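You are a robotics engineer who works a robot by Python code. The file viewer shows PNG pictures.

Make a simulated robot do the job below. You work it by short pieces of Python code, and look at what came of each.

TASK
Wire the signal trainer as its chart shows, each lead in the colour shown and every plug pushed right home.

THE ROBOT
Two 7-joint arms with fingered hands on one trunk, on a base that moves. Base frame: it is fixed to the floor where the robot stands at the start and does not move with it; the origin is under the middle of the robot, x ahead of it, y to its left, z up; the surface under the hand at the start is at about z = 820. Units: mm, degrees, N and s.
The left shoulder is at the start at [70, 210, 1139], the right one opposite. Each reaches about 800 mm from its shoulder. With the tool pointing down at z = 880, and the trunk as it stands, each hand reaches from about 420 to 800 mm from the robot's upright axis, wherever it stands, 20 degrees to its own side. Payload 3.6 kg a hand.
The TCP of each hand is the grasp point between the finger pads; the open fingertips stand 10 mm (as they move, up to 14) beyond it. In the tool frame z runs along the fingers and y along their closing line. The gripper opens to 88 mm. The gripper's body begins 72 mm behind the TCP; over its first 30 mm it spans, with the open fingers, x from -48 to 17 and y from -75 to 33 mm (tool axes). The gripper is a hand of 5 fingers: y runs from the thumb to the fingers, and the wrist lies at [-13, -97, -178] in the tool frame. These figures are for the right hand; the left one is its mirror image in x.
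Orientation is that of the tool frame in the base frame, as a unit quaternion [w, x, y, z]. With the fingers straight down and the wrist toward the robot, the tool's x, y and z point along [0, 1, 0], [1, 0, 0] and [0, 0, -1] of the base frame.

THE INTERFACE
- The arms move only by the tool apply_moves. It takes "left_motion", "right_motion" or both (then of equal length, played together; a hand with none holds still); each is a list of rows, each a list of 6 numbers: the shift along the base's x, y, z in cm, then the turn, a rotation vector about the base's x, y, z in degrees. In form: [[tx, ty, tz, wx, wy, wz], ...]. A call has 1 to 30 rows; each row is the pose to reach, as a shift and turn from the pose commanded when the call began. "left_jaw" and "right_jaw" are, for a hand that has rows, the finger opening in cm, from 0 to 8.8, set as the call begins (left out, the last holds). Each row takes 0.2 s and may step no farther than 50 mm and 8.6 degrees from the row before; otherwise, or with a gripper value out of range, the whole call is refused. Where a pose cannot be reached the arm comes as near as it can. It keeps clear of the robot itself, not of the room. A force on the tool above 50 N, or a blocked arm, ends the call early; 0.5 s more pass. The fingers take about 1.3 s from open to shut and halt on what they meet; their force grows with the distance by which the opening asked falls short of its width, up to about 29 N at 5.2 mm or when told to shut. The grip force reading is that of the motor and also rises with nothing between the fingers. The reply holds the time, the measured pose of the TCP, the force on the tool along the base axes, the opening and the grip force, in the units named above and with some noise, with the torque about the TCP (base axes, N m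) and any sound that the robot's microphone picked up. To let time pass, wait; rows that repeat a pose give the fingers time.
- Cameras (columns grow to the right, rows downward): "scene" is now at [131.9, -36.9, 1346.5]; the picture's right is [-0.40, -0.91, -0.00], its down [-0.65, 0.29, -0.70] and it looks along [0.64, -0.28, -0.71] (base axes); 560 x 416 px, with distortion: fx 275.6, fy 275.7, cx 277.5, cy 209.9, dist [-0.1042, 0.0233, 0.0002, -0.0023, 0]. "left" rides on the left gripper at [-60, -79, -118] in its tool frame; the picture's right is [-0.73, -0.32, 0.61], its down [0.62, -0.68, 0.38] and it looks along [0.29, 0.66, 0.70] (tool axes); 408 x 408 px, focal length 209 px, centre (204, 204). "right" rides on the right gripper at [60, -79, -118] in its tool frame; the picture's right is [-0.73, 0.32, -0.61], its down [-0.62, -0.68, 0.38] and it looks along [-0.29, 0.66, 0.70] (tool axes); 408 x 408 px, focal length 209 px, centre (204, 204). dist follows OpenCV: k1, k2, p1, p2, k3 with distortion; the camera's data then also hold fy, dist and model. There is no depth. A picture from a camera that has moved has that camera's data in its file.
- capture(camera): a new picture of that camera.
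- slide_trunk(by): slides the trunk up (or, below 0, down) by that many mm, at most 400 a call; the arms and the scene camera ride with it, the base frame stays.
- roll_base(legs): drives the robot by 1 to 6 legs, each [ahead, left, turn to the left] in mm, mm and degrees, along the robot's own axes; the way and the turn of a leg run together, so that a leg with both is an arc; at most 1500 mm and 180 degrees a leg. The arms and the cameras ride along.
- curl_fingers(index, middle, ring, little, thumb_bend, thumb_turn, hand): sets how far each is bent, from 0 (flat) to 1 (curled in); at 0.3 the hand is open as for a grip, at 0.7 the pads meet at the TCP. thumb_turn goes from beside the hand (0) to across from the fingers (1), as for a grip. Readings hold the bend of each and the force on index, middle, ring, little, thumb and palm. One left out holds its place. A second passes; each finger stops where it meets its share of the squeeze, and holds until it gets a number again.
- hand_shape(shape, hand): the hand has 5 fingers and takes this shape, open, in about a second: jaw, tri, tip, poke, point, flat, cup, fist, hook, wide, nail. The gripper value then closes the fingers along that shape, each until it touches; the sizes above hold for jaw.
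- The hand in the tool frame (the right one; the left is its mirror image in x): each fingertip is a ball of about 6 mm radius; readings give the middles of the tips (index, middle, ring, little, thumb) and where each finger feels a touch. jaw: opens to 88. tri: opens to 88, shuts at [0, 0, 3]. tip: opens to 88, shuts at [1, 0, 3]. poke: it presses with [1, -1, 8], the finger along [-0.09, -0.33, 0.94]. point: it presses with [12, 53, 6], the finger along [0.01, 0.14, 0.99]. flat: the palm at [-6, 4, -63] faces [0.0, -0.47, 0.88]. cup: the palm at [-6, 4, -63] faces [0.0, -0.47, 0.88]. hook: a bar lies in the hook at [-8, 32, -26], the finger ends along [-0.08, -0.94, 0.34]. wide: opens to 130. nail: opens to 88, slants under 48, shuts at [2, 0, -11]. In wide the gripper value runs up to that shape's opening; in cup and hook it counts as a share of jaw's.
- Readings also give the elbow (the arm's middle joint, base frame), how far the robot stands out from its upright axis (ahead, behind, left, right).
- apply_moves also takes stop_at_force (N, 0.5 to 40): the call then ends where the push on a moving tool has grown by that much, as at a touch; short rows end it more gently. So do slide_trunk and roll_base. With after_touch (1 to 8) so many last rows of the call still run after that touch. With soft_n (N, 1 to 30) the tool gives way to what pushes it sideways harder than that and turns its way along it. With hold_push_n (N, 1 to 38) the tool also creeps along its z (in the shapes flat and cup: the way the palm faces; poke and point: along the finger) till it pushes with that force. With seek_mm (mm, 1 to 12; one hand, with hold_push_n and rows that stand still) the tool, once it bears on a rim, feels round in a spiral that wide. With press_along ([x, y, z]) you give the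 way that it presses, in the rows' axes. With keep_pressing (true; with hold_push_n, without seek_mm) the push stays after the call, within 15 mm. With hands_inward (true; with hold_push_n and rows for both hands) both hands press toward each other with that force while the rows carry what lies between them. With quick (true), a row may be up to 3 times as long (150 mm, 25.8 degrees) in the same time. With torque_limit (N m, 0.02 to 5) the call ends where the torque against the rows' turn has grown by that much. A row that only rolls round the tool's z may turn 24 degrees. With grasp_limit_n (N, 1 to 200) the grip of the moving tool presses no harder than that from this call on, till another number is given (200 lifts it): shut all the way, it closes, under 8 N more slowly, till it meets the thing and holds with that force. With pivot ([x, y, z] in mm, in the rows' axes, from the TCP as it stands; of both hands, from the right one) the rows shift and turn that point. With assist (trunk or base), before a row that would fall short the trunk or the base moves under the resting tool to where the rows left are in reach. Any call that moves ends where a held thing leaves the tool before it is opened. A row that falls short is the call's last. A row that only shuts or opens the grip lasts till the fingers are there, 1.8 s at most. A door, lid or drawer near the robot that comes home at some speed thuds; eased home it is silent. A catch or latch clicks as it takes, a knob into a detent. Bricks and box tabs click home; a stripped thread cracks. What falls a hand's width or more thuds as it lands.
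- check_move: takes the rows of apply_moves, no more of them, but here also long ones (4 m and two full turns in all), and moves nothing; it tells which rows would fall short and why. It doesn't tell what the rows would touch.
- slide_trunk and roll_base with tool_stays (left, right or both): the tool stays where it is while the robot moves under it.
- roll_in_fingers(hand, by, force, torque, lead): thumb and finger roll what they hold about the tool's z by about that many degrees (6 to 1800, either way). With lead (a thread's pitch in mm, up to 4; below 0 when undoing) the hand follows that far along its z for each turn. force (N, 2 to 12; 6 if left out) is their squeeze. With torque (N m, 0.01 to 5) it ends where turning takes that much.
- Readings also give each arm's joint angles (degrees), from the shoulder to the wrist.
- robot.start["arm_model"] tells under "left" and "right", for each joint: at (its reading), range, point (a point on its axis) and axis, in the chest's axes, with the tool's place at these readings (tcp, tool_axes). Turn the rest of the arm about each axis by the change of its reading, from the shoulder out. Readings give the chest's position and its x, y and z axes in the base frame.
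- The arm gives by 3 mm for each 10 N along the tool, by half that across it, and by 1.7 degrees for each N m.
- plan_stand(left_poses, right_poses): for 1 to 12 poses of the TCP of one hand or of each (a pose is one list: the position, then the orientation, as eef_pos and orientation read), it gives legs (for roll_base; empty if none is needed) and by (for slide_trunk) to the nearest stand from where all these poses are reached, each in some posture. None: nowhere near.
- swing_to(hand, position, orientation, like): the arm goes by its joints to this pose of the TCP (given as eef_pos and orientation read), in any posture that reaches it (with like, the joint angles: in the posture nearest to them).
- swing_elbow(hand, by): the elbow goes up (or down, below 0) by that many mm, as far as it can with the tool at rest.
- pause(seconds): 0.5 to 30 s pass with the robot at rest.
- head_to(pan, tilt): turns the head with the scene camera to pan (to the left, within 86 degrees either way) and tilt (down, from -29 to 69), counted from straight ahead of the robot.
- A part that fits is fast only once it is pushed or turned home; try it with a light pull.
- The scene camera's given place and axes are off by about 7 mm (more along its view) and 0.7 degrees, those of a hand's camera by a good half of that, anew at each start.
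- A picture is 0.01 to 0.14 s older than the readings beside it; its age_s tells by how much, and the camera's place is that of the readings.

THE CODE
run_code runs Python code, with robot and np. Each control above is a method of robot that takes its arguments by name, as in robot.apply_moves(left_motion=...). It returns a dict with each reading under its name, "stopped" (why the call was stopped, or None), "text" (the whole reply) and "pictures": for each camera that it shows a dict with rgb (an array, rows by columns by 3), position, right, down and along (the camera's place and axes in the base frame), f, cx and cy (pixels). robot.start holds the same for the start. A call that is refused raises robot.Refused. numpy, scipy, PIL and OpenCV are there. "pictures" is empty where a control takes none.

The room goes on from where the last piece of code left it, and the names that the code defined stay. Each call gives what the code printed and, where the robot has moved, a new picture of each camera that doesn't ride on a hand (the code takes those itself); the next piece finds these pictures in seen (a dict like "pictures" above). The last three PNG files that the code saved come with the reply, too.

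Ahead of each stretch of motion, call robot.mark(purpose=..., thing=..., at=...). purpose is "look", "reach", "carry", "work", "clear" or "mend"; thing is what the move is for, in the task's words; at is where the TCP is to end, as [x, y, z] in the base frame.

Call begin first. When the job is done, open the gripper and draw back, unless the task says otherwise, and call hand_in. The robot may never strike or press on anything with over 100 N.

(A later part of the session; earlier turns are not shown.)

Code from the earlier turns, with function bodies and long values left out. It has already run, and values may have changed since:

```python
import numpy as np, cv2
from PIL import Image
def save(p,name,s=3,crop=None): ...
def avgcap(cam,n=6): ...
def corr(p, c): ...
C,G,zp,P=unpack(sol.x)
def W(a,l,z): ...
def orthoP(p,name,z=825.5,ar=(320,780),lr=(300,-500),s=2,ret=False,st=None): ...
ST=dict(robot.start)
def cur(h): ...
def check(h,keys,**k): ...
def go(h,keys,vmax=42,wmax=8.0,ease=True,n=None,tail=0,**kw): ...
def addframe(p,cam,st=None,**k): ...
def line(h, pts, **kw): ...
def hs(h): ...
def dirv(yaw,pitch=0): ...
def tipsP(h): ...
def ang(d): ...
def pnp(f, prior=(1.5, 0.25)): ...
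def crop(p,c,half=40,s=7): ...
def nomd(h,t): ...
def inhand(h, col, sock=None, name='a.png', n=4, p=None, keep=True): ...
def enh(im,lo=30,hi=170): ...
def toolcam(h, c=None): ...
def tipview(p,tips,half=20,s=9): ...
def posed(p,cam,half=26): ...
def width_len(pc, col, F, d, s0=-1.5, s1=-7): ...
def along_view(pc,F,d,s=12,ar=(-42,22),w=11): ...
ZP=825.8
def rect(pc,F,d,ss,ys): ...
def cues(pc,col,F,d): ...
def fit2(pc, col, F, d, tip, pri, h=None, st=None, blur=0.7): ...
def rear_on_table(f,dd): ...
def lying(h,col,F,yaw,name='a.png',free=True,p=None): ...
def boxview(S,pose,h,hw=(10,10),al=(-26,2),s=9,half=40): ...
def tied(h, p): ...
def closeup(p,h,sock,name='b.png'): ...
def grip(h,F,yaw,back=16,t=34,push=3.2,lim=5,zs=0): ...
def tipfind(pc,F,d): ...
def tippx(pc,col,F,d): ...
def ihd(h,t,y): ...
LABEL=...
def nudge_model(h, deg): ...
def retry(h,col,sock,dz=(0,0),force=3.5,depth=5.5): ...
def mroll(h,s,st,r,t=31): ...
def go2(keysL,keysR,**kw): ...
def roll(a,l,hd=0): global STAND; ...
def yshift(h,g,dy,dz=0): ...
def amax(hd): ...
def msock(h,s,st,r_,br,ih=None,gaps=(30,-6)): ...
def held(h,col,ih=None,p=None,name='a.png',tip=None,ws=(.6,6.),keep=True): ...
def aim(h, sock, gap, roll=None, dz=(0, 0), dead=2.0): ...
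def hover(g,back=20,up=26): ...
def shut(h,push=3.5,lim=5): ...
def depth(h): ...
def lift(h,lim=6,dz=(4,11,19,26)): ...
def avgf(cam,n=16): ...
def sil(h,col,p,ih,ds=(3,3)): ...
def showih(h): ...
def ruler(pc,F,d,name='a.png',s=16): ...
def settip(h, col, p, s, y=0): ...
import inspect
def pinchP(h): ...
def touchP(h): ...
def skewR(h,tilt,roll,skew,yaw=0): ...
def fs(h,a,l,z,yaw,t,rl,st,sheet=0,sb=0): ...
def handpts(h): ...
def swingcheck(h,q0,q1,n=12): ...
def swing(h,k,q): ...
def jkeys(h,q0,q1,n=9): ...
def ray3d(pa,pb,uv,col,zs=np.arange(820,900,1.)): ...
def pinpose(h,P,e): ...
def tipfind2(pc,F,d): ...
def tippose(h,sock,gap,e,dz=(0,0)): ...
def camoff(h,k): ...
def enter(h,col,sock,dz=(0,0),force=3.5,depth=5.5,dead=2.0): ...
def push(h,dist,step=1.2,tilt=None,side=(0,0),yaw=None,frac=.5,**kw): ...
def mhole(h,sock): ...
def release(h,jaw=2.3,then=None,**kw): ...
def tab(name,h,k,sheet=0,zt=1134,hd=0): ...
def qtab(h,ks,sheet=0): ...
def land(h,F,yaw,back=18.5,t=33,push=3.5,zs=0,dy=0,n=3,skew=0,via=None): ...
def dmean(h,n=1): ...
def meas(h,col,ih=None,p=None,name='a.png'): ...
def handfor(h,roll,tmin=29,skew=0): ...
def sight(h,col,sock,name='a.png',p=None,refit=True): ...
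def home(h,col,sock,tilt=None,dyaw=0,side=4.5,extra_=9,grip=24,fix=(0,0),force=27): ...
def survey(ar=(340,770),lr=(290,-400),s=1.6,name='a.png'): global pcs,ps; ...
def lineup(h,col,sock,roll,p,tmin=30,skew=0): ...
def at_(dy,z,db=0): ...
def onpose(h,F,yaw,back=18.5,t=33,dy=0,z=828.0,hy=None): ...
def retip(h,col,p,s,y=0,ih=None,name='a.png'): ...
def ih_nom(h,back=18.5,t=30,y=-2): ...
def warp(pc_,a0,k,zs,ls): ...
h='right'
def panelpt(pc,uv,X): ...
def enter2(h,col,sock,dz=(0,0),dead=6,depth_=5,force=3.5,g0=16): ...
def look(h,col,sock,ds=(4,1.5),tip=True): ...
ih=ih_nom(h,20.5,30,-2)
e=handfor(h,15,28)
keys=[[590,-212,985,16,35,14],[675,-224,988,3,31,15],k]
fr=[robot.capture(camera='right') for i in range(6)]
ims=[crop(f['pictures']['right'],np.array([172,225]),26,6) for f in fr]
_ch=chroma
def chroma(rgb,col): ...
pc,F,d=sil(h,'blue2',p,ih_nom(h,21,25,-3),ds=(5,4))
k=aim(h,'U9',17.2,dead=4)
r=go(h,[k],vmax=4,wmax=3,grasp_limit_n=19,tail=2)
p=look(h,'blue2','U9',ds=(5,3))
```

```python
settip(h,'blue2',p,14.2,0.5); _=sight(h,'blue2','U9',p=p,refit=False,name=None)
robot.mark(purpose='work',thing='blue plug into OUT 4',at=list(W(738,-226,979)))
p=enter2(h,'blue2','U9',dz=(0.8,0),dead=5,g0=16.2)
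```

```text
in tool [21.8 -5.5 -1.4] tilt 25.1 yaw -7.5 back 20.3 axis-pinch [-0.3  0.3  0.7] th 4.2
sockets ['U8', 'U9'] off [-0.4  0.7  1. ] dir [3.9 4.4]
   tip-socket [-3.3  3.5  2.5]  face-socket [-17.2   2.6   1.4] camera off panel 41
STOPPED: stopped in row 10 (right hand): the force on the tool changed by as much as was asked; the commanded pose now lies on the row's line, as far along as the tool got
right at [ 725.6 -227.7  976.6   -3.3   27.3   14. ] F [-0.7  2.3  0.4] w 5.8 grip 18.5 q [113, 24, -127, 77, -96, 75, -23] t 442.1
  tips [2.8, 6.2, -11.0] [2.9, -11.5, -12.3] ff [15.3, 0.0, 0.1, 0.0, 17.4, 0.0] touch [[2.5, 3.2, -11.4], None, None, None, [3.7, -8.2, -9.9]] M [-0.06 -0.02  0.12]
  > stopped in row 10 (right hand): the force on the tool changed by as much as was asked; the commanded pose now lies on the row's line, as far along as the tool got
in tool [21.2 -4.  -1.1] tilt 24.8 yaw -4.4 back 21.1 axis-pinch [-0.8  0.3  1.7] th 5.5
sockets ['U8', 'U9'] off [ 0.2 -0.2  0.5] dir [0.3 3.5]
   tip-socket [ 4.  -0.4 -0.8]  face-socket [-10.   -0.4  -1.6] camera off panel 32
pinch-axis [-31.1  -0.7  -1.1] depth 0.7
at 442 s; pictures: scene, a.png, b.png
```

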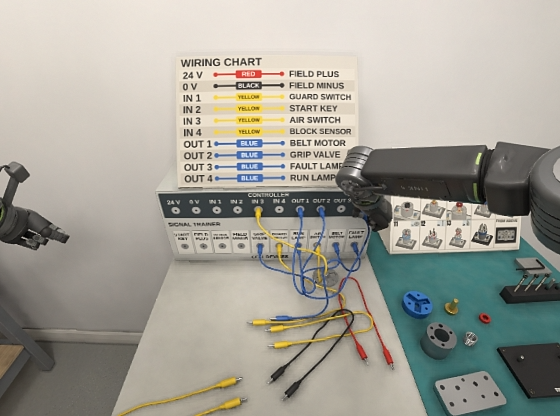

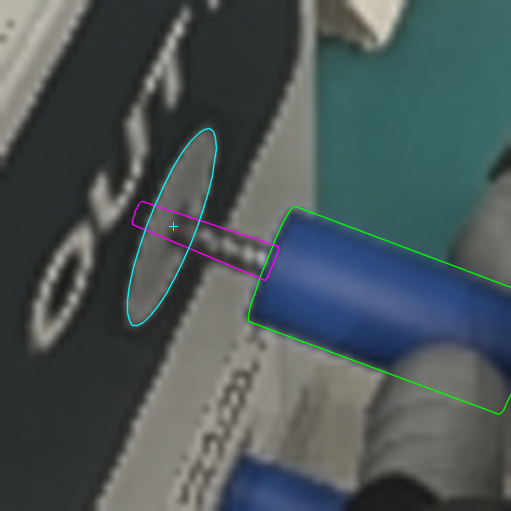

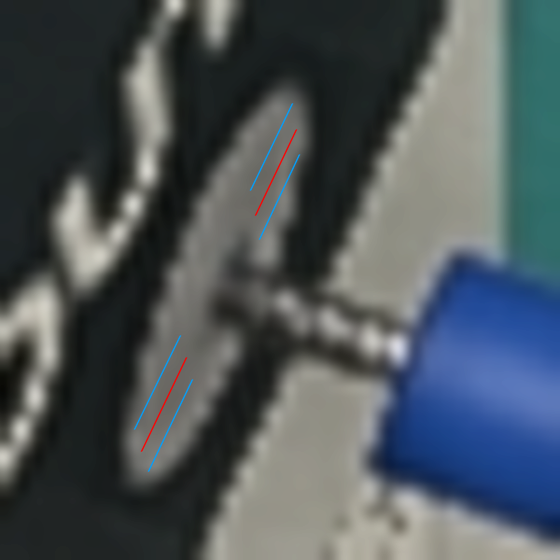

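```python
LABEL2=LABEL
ok=home(h,'blue2','U9',tilt=29.5,dyaw=0,fix=(0,0.5),side=4.0)
```

```text
right at [ 737.1 -225.9  979.4   -3.9   29.3   14.5] F [-15.9  -2.3  -3.1] w 5.0 grip 23.2 q [112, 22, -127, 73, -97, 74, -23] t 444.8
  tips [2.3, 7.1, -11.8] [1.8, -10.9, -11.9] ff [24.5, 0.0, 0.0, 0.0, 21.7, 0.0] touch [[3.2, 3.8, -9.5], None, None, None, [3.3, -7.3, -11.4]] M [ 0.02 -0.13 -0.02]
  > heard: snap
M at hole [-12. -21.  39.]
moved in hand [-1.8  0.9 -1.4] 2.3 deg sockets ['U8'] off [ 0.2 -0.2  0.5] dir [-0.2  3.2]
   tip-socket [12.8  0.2  2.7]  face-socket [-1.1  0.2  1.9] camera off panel 25
pinch-axis [-20.9   0.5   1.2] 0.6
at 445 s; pictures: scene, a.png, b.png
```

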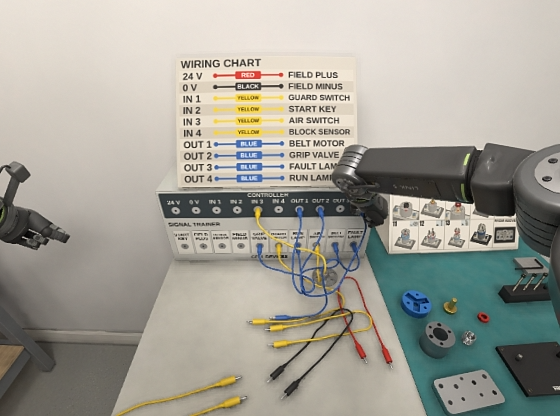

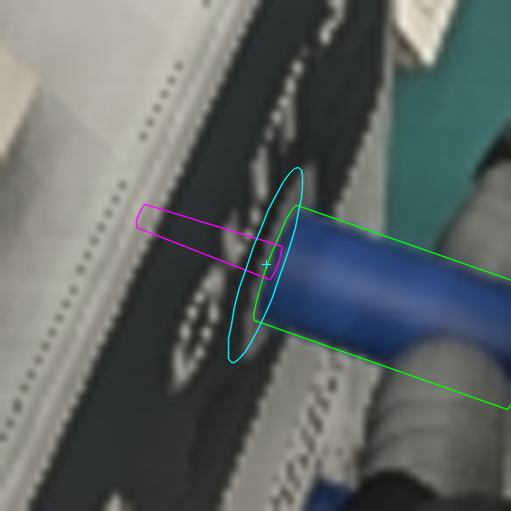

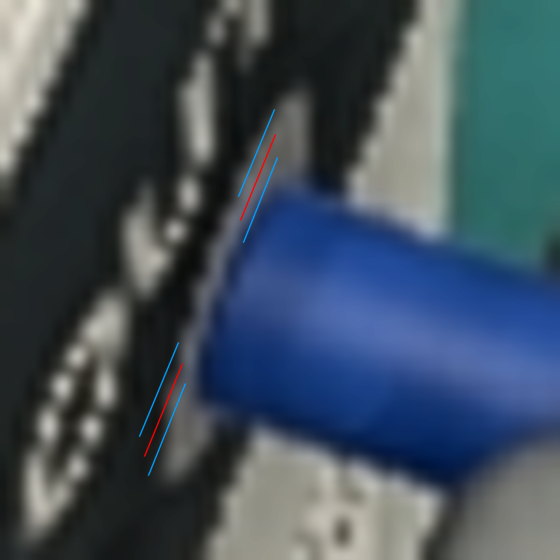

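```python
r=release(h,jaw=2.1,then=[[640,-215,1030,12,34,14],[545,-140,990,55,34,6],[550,-85,905,85,33,0]])
p=avgcap(h,6); addframe(p,'R',thr=.93,half=22); pc=corr(p,C['R']); save(p,'b.png',2.4); orthoP(pc,'c.png',ZP,(480,680),(80,-120),5)
```

```text
right at [ 735.3 -225.3  978.4   -3.7   29.3   14.3] F [-0.8 -1.1  3.6] w 5.6 grip 23.9 q [112, 23, -127, 75, -98, 74, -22] t 445.7
right at [550.2 -85.3 903.3  85.   33.1  -0. ] F [0.7 0.3 0.4] w 21.1 grip 0.0 q [101, 49, -121, 126, -150, 42, -56] t 451.0
at 451 s; pictures: scene, b.png, c.png
```

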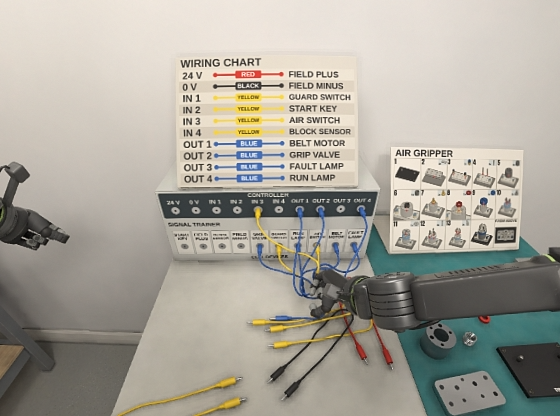

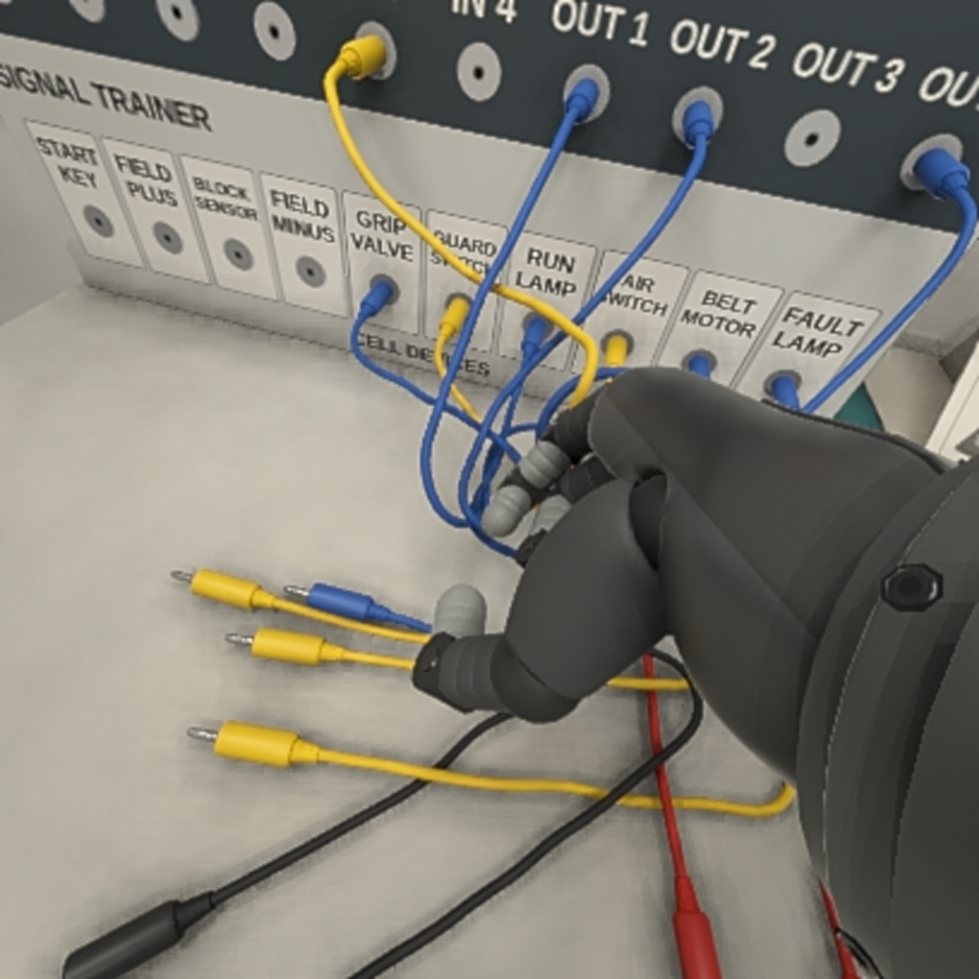

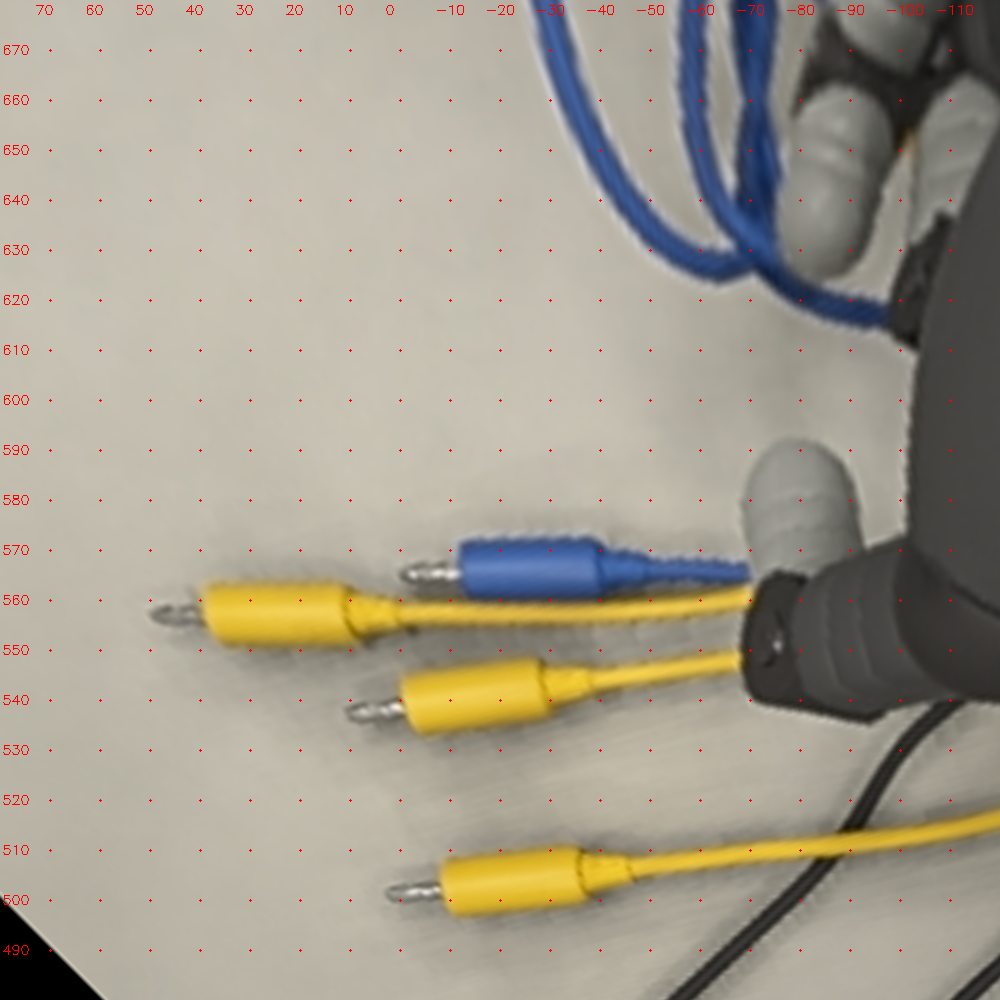

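```python
ps=avgcap('scene',6); pcs=posed(ps,'S')
for uv in[(428,450),(432,495),(455,522),(463,490),(478,535),(510,552)]: print(uv,ray3d(pc,pcs,np.array(uv)/2.4,'blue',zs=np.arange(820,930,1.)))
F1,y1=lying(h,'blue',[565.5,-12],91,p=p,free=False,name='a.png')
save(ps,'b.png',6,(240,230,380,350))
```

```text
(428, 450) [[595.0, -57.0, 904.0]]
(432, 495) [[582.0, -63.0, 895.0]]
(455, 522) [[566.0, -76.0, 905.0]]
(463, 490) [[635.0, -64.0, 842.0], [585.0, -73.0, 899.0]]
(478, 535) [[579.0, -82.0, 883.0]]
(510, 552) [[588.0, -95.0, 866.0], [585.0, -95.0, 870.0], [583.0, -95.0, 873.0]]
flat fit [566.2 -14.  825.8] [90.7 -0. ] 0.091 -0.51
at 451 s; pictures: a.png, b.png
```

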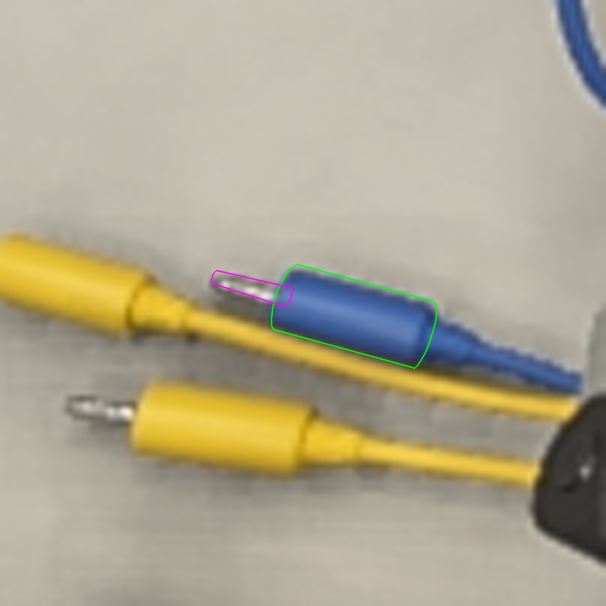

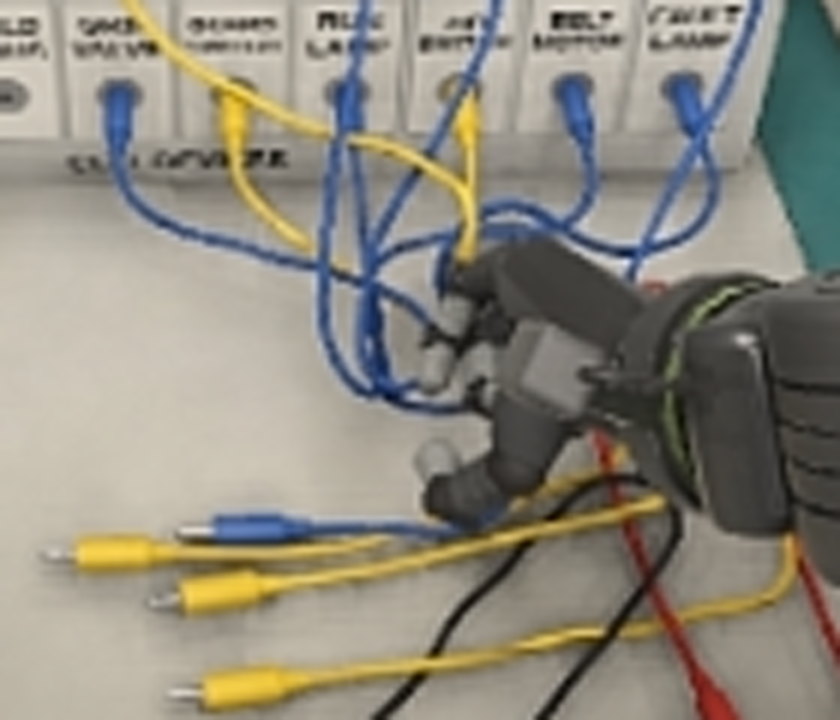

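```python
def pp_(a,l,z,yaw,t=30,rl=0): return pinpose(h,[a,l,z],[yaw,t,rl])
T=np.array(ST[h+'_fingertips']); print(T[0],T[4])
keys=[pp_(532,-55,875,88,32),pp_(540,-39,845,88,31),pp_(561,-36,839.5,88),pp_(572,-36,835.5,87)]
sw=[pp_(578,-36,834.3,86),pp_(584,-36,834,85),pp_(590,-36,833.3,84),pp_(595,-36.5,831,83),pp_(600,-37,829,82),pp_(604,-37.5,828,81)]
r=check(h,keys+sw[-1:])
if 'every row' in r['text']:
    robot.mark(purpose='work',thing='nudge the blue plug for OUT 3 clear of the yellow leads',at=list(W(*sw[-1][:3])))
    r=go(h,keys,vmax=14); hs(h); tipsP(h)
    if np.linalg.norm(ST[h+'_contact_force'])<5:
        r=line(h,sw,stop_at_force=7); hs(h); tipsP(h)
    p=avgcap(h,5); save(p,'b.png',2.4); pc=corr(p,C['R']); orthoP(pc,'c.png',ZP,(520,660),(60,-80),6)
```

```text
[  1.7  15.4 -11.3] [  1.2 -16.5 -10.7]
6 rows: every row is in reach
right fingertips at the last pose, as now bent (base frame): [[587.0, -204.0, 828.0], [559.0, -217.0, 847.0], [552.0, -229.0, 847.0], [546.0, -239.0, 847.0], [557.0, -191.0, 828.0]]
right at [572.7 -30.8 825.2  86.7  29.8   0.1] F [-0.3 -0.4 -0.1] w 21.0 grip 0.1 q [87, 35, -118, 112, -158, 44, -53] t 453.8
  tips [1.7, 15.4, -11.3] [1.2, -16.5, -10.7] ff [0.0, 0.0, 0.0, 0.0, 0.0, 0.1] touch None M [ 0.04 -0.06 -0.01]
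  ballsP [array([587.9, -35.9, 835.8]), array([556. , -34.2, 835.1])] touchP []
right at [606.5 -33.8 817.6  81.1  30.3   0.1] F [-1.1 -0.2  0.2] w 21.0 grip 0.1 q [86, 32, -116, 105, -156, 44, -51] t 456.0
  tips [1.7, 15.4, -11.3] [1.2, -16.5, -10.7] ff [0.1, 0.2, 0.1, 0.0, 0.1, 0.0] touch None M [ 0.01 -0.03 -0.03]
  ballsP [array([621.1, -40.3, 828.2]), array([589.5, -35.5, 827.5])] touchP []
at 456 s; pictures: scene, b.png, c.png
```

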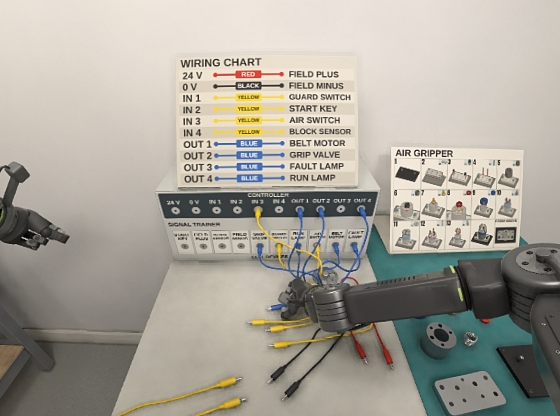

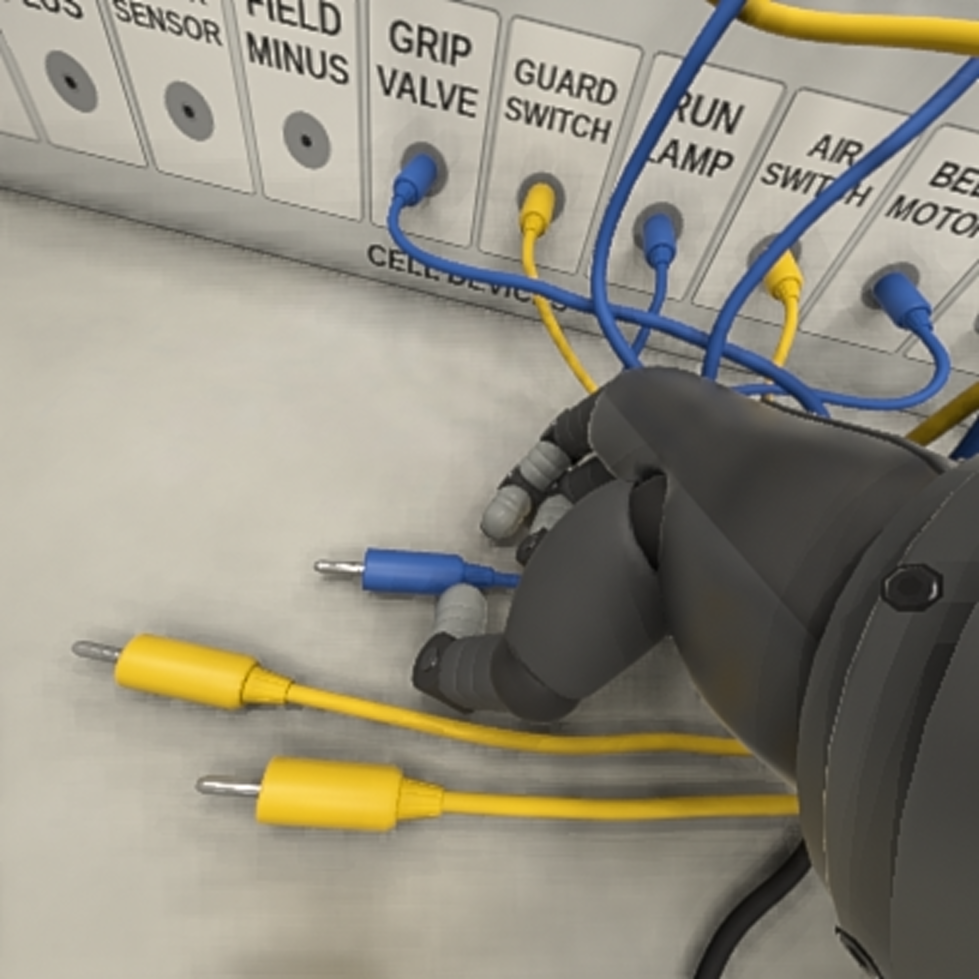

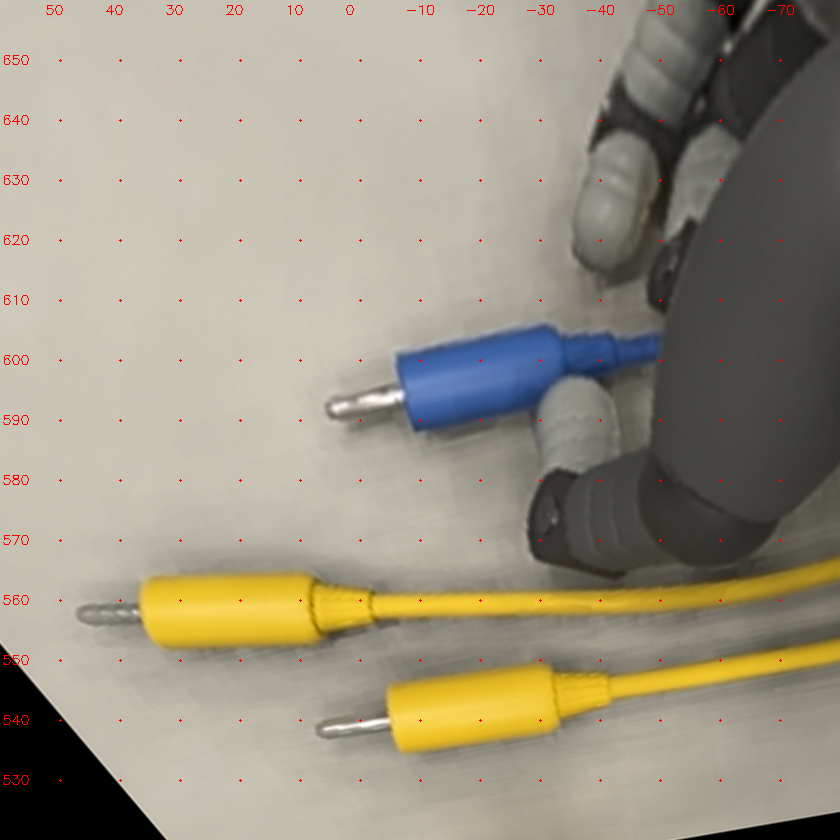

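```python
robot.mark(purpose='reach',thing='blue plug for OUT 3',at=list(W(603,-22,817)))
r=line(h,[pp_(603,-34,828.3,85,31),pp_(602.5,-30,828.3,90,32),pp_(603.5,-27,828,94,32.5)]); hs(h); tipsP(h)
p=avgcap(h,4); F2,y2=lying(h,'blue',[597,-8],97,p=p,free=False); bk,lt=-(pinchP(h)-F2)@dirv(y2),(pinchP(h)-F2)@dirv(y2-90); print('back %.1f index side %.1f'%(bk,lt))
if 17.5<bk<22.5 and 0<lt<7.5 and abs(y2-94)<7:
    r=line(h,[cur(h)]*3,hold_push_n=3.5,press_along=[0,0,-1]); hs(h); tipsP(h); shut(h); print(depth(h))
```

```text
right at [602.8 -23.3 816.9  93.8  32.3   0. ] F [-0.5  0.8  0.3] w 21.0 grip 0.1 q [85, 34, -116, 101, -151, 30, -64] t 457.5
  tips [1.7, 15.4, -11.3] [1.2, -16.5, -10.7] ff [0.0, 0.0, 0.0, 0.0, 0.0, 0.0] touch None M [-0.06 -0.06 -0.08]
  ballsP [array([618.5, -26.9, 827.3]), array([586.7, -29.1, 826.6])] touchP []
flat fit [589.6  -0.1 825.8] [110.   0.] 0.073 -0.18
back 30.6 index side 2.7
at 457 s; pictures: scene, a.png
```

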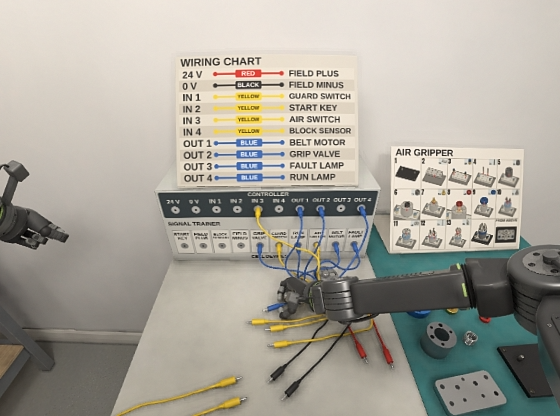

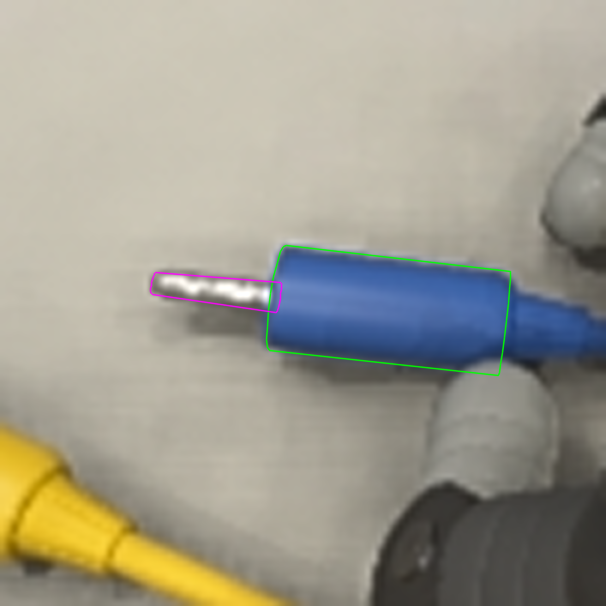

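```python
r=line(h,[pp_(599,-25,829.5,94,32.5),pp_(597,-18,829.8,94,32.5),pp_(599,-15,829,94,32.5),pp_(603,-15.5,828.3,95,32.5),pp_(606.5,-16.5,828,96,32.5)]); hs(h); tipsP(h)
p=avgcap(h,4); F2,y2=lying(h,'blue',[597,2],103,p=p,free=False); bk,lt=-(pinchP(h)-F2)@dirv(y2),(pinchP(h)-F2)@dirv(y2-90); print('back %.1f index side %.1f'%(bk,lt))
if 17<bk<22.5 and 0<lt<7.5 and abs(y2-96)<11:
    r=line(h,[cur(h)]*3,hold_push_n=3.5,press_along=[0,0,-1]); hs(h); tipsP(h); shut(h); print(depth(h))
```

```text
right at [605.9 -11.1 819.9  95.9  32.5   0.1] F [-0.3  1.   0. ] w 21.0 grip 0.0 q [86, 31, -117, 99, -149, 27, -66] t 459.0
  tips [1.5, 15.9, -9.7] [1.2, -16.5, -10.7] ff [0.0, 0.0, 0.0, 0.0, 0.0, 0.0] touch None M [-0.    0.01 -0.05]
  ballsP [array([622.1, -13.4, 828.9]), array([590. , -17.5, 829.6])] touchP []
flat fit [591.8   8.6 825.8] [111.7   0. ] 0.073 -0.20
back 27.7 index side 4.3
at 459 s; pictures: scene, a.png
```

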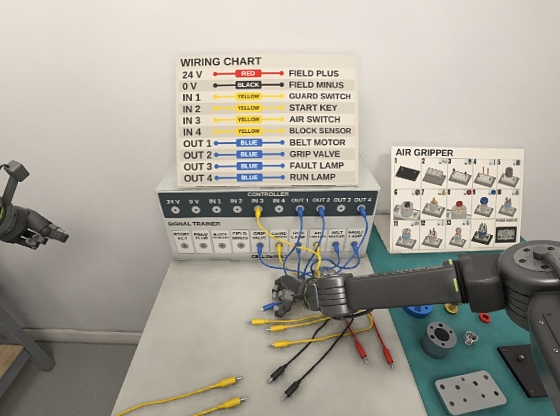

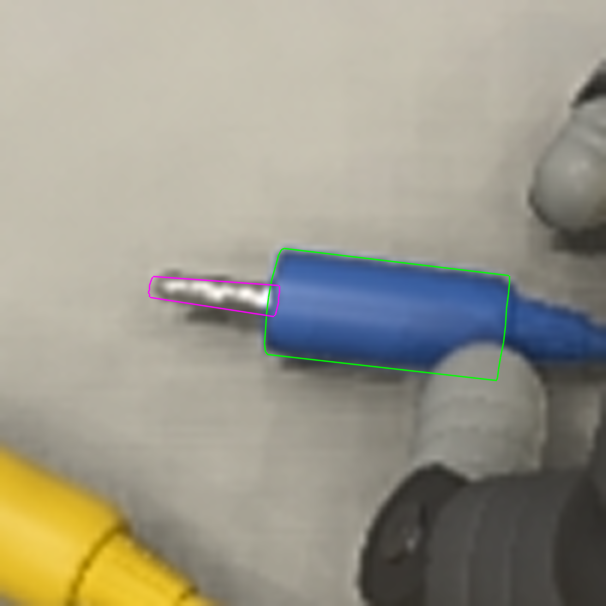

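```python
import inspect
import dis,io
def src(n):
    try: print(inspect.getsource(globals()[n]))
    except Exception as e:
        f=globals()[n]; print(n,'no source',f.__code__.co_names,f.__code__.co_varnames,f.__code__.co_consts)
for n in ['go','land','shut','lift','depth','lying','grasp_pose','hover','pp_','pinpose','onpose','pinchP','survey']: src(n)
```

```text
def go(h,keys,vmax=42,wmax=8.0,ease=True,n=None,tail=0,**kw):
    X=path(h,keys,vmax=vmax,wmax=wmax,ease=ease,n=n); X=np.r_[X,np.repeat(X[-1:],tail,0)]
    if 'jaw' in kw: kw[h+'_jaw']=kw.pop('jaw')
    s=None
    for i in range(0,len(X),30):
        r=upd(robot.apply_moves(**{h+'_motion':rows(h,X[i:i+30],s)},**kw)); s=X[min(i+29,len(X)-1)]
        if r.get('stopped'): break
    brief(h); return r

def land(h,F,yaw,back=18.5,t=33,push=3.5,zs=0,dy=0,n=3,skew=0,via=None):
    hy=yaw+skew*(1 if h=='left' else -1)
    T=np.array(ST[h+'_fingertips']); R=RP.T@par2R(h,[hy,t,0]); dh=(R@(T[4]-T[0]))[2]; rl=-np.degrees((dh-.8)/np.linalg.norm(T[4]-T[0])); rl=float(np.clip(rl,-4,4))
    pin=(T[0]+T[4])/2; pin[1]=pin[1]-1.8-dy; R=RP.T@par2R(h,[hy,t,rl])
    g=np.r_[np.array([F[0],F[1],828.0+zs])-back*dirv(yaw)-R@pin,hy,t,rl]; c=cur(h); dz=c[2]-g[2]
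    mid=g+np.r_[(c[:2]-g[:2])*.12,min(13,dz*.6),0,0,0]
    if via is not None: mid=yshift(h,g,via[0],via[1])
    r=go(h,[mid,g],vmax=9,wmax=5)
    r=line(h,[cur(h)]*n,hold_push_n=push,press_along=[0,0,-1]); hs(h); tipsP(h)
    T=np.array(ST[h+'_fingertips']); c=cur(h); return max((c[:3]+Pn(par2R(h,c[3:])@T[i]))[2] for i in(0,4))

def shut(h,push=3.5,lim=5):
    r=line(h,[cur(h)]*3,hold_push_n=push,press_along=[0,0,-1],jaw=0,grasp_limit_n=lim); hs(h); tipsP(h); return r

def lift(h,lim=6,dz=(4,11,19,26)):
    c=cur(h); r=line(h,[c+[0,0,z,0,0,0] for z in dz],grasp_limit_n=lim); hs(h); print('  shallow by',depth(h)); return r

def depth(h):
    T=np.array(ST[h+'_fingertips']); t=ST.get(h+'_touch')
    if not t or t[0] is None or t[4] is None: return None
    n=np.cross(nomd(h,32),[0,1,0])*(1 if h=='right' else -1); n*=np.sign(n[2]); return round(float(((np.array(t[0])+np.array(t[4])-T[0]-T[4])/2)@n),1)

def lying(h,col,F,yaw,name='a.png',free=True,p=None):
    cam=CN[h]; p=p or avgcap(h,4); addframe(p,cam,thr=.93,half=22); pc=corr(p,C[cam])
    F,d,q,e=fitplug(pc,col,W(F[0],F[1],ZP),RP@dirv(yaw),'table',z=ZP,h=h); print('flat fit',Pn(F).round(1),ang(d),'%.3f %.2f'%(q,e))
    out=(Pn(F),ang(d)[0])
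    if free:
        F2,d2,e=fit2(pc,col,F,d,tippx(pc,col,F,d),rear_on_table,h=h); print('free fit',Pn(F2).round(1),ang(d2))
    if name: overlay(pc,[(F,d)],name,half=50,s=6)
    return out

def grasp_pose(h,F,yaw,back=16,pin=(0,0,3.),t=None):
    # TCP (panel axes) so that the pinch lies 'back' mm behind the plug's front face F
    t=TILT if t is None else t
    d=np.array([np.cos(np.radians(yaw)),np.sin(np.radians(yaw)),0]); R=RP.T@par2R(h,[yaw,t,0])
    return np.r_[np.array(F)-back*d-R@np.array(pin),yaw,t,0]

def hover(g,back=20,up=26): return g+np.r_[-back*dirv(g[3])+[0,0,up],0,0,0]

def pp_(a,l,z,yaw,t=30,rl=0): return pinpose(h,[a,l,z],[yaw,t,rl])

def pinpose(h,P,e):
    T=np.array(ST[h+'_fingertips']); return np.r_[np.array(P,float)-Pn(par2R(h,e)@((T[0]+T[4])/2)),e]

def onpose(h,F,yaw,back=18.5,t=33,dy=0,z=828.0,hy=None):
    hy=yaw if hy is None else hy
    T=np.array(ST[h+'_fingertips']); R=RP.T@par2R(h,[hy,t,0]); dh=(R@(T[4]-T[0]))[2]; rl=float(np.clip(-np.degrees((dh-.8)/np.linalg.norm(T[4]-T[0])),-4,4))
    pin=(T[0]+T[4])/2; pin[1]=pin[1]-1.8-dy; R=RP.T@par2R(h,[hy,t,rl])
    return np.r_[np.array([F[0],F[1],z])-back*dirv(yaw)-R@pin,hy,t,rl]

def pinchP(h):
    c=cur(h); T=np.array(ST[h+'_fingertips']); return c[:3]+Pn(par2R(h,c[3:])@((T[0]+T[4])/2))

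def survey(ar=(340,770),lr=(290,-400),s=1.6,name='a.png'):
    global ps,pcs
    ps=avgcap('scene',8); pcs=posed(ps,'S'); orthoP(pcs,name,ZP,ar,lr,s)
at 459 s; pictures: none, as the robot has not moved
```

```python
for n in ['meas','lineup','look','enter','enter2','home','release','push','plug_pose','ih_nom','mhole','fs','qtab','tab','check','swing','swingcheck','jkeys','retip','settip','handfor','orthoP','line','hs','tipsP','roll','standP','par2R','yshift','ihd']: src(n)
survey(name='a.png')
p=avgcap('right',4); save(p,'b.png',2.4); save(ps,'c.png',2)
```

```text
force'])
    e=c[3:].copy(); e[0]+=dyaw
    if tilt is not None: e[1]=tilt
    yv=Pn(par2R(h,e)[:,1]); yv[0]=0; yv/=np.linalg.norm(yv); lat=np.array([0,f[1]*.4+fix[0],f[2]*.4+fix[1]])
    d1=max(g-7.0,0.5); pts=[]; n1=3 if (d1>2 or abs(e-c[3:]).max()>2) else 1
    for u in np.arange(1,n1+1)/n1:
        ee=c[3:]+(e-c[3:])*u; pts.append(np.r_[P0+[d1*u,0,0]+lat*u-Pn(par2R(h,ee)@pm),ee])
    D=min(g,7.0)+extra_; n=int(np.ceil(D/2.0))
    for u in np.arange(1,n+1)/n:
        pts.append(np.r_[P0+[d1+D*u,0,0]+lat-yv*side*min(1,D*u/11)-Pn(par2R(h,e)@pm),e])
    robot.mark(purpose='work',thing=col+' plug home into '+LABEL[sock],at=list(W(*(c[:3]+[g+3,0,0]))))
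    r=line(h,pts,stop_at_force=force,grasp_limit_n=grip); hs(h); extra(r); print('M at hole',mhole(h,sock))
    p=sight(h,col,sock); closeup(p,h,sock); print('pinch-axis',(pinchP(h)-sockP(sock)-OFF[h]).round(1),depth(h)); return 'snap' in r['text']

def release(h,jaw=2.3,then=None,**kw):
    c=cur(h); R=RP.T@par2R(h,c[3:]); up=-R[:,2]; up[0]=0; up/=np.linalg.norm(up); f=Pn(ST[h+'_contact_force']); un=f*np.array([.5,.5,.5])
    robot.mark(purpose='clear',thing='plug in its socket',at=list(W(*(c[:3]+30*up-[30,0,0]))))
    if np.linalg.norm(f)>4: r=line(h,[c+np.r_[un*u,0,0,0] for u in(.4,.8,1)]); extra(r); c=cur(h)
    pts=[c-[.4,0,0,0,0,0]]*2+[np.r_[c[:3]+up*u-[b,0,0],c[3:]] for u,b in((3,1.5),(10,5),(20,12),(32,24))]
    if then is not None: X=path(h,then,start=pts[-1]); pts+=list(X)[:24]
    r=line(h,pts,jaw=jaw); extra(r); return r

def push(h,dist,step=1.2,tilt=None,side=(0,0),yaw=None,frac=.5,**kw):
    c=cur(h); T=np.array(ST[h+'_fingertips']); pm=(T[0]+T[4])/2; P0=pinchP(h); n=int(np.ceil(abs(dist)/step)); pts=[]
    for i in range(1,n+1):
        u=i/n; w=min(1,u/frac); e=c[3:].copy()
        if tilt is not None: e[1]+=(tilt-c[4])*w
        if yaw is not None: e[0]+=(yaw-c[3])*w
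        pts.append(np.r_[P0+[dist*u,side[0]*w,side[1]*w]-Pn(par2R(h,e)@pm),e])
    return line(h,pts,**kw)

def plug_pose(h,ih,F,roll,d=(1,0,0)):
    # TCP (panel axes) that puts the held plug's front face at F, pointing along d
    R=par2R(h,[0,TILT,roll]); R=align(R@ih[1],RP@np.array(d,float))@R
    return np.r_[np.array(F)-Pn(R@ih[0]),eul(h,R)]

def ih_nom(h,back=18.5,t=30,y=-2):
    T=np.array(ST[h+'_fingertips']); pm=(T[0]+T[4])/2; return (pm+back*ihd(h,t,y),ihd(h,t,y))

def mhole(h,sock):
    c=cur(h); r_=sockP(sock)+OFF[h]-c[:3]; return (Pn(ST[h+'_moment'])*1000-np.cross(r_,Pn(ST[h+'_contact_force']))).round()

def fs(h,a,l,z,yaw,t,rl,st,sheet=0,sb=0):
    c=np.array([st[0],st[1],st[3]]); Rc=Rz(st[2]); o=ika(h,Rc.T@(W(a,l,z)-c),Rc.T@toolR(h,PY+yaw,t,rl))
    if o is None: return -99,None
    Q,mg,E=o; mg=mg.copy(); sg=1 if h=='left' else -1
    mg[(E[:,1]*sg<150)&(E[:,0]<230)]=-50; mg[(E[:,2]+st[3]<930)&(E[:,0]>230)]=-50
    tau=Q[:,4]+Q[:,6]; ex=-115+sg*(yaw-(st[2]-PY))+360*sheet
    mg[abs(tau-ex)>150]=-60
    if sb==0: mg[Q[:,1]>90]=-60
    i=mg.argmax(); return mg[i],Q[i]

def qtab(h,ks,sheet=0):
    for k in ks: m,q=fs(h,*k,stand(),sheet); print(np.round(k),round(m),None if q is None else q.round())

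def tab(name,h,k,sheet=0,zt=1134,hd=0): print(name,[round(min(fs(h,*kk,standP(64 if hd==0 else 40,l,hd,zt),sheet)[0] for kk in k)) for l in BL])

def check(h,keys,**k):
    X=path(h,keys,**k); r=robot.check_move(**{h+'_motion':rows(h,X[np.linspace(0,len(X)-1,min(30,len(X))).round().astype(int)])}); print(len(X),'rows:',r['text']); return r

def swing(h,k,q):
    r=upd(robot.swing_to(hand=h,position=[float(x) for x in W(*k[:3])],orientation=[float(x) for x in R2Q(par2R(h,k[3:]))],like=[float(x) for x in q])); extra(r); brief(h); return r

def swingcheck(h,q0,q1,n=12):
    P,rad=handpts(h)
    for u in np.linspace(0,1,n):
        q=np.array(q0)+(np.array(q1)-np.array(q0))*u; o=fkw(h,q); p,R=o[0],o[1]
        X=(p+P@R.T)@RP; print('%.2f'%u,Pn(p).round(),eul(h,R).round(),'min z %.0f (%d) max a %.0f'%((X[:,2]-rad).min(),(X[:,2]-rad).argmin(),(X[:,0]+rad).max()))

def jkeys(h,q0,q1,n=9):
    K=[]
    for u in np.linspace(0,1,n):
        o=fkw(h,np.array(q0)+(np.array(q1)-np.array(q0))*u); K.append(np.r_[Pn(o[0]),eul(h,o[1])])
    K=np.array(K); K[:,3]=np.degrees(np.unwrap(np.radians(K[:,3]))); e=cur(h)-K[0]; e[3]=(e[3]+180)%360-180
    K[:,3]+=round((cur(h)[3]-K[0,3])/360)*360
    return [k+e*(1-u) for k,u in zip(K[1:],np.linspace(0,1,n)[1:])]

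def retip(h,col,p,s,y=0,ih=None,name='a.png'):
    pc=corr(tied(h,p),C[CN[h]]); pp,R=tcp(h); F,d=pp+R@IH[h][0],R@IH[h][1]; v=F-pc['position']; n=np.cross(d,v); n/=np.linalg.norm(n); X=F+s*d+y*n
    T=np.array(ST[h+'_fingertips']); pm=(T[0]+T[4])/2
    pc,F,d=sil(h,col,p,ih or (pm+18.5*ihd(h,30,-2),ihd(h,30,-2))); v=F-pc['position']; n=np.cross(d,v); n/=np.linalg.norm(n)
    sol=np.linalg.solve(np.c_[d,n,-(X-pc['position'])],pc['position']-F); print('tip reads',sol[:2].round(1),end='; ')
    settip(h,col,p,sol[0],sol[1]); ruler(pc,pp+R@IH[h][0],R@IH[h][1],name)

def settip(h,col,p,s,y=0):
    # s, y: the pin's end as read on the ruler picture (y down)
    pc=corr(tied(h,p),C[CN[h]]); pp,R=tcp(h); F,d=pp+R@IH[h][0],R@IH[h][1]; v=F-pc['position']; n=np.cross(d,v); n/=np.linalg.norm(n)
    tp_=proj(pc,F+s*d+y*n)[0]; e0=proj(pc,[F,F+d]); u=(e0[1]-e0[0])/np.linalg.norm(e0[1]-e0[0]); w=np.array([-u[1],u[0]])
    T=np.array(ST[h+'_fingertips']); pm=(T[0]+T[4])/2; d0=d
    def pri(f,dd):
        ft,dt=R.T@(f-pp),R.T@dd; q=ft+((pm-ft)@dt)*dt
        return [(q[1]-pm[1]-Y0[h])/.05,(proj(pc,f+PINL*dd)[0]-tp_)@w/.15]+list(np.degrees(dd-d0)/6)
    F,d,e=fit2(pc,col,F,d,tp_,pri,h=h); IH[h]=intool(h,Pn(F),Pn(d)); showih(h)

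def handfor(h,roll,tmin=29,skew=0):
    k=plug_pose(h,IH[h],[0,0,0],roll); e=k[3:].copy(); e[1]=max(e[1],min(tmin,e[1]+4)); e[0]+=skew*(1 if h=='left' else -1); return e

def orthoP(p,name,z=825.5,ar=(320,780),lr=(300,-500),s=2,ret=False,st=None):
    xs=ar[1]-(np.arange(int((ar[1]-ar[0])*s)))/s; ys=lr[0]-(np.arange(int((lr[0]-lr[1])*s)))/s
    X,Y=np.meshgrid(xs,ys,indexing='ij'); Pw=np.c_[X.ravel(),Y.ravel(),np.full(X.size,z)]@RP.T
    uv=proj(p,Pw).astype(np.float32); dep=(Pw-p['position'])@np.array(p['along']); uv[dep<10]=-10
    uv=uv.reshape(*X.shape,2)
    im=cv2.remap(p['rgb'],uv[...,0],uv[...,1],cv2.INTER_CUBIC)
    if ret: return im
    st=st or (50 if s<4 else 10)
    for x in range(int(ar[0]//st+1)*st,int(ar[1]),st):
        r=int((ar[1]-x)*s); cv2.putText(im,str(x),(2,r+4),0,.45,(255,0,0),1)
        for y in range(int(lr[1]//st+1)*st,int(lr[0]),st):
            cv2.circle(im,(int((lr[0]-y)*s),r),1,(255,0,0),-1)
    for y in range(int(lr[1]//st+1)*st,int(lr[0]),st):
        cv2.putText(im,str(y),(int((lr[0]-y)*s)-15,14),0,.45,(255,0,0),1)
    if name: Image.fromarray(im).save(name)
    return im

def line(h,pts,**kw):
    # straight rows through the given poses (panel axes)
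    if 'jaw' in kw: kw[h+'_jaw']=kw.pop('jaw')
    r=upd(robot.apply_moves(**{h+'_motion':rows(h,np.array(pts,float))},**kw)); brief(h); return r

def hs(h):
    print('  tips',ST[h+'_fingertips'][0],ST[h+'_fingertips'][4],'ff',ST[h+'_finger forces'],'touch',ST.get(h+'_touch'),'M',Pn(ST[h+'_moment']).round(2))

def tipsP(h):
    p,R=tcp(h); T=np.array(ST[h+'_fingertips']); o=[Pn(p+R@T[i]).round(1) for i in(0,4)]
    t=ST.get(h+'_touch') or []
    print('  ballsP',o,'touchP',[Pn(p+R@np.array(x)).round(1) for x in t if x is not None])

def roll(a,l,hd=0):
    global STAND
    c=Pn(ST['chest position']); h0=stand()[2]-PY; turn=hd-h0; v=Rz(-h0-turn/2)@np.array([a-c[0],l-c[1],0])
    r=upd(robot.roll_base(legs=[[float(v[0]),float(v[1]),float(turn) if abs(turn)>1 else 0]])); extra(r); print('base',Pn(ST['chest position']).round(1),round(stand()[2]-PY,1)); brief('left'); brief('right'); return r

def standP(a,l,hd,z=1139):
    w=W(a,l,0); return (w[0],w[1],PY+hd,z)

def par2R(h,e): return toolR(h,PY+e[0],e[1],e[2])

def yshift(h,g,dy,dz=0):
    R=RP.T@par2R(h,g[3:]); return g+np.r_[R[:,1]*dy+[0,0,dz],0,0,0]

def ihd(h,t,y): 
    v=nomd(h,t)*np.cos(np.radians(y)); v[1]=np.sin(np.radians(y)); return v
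at 459 s; pictures: a.png, b.png, c.png
```

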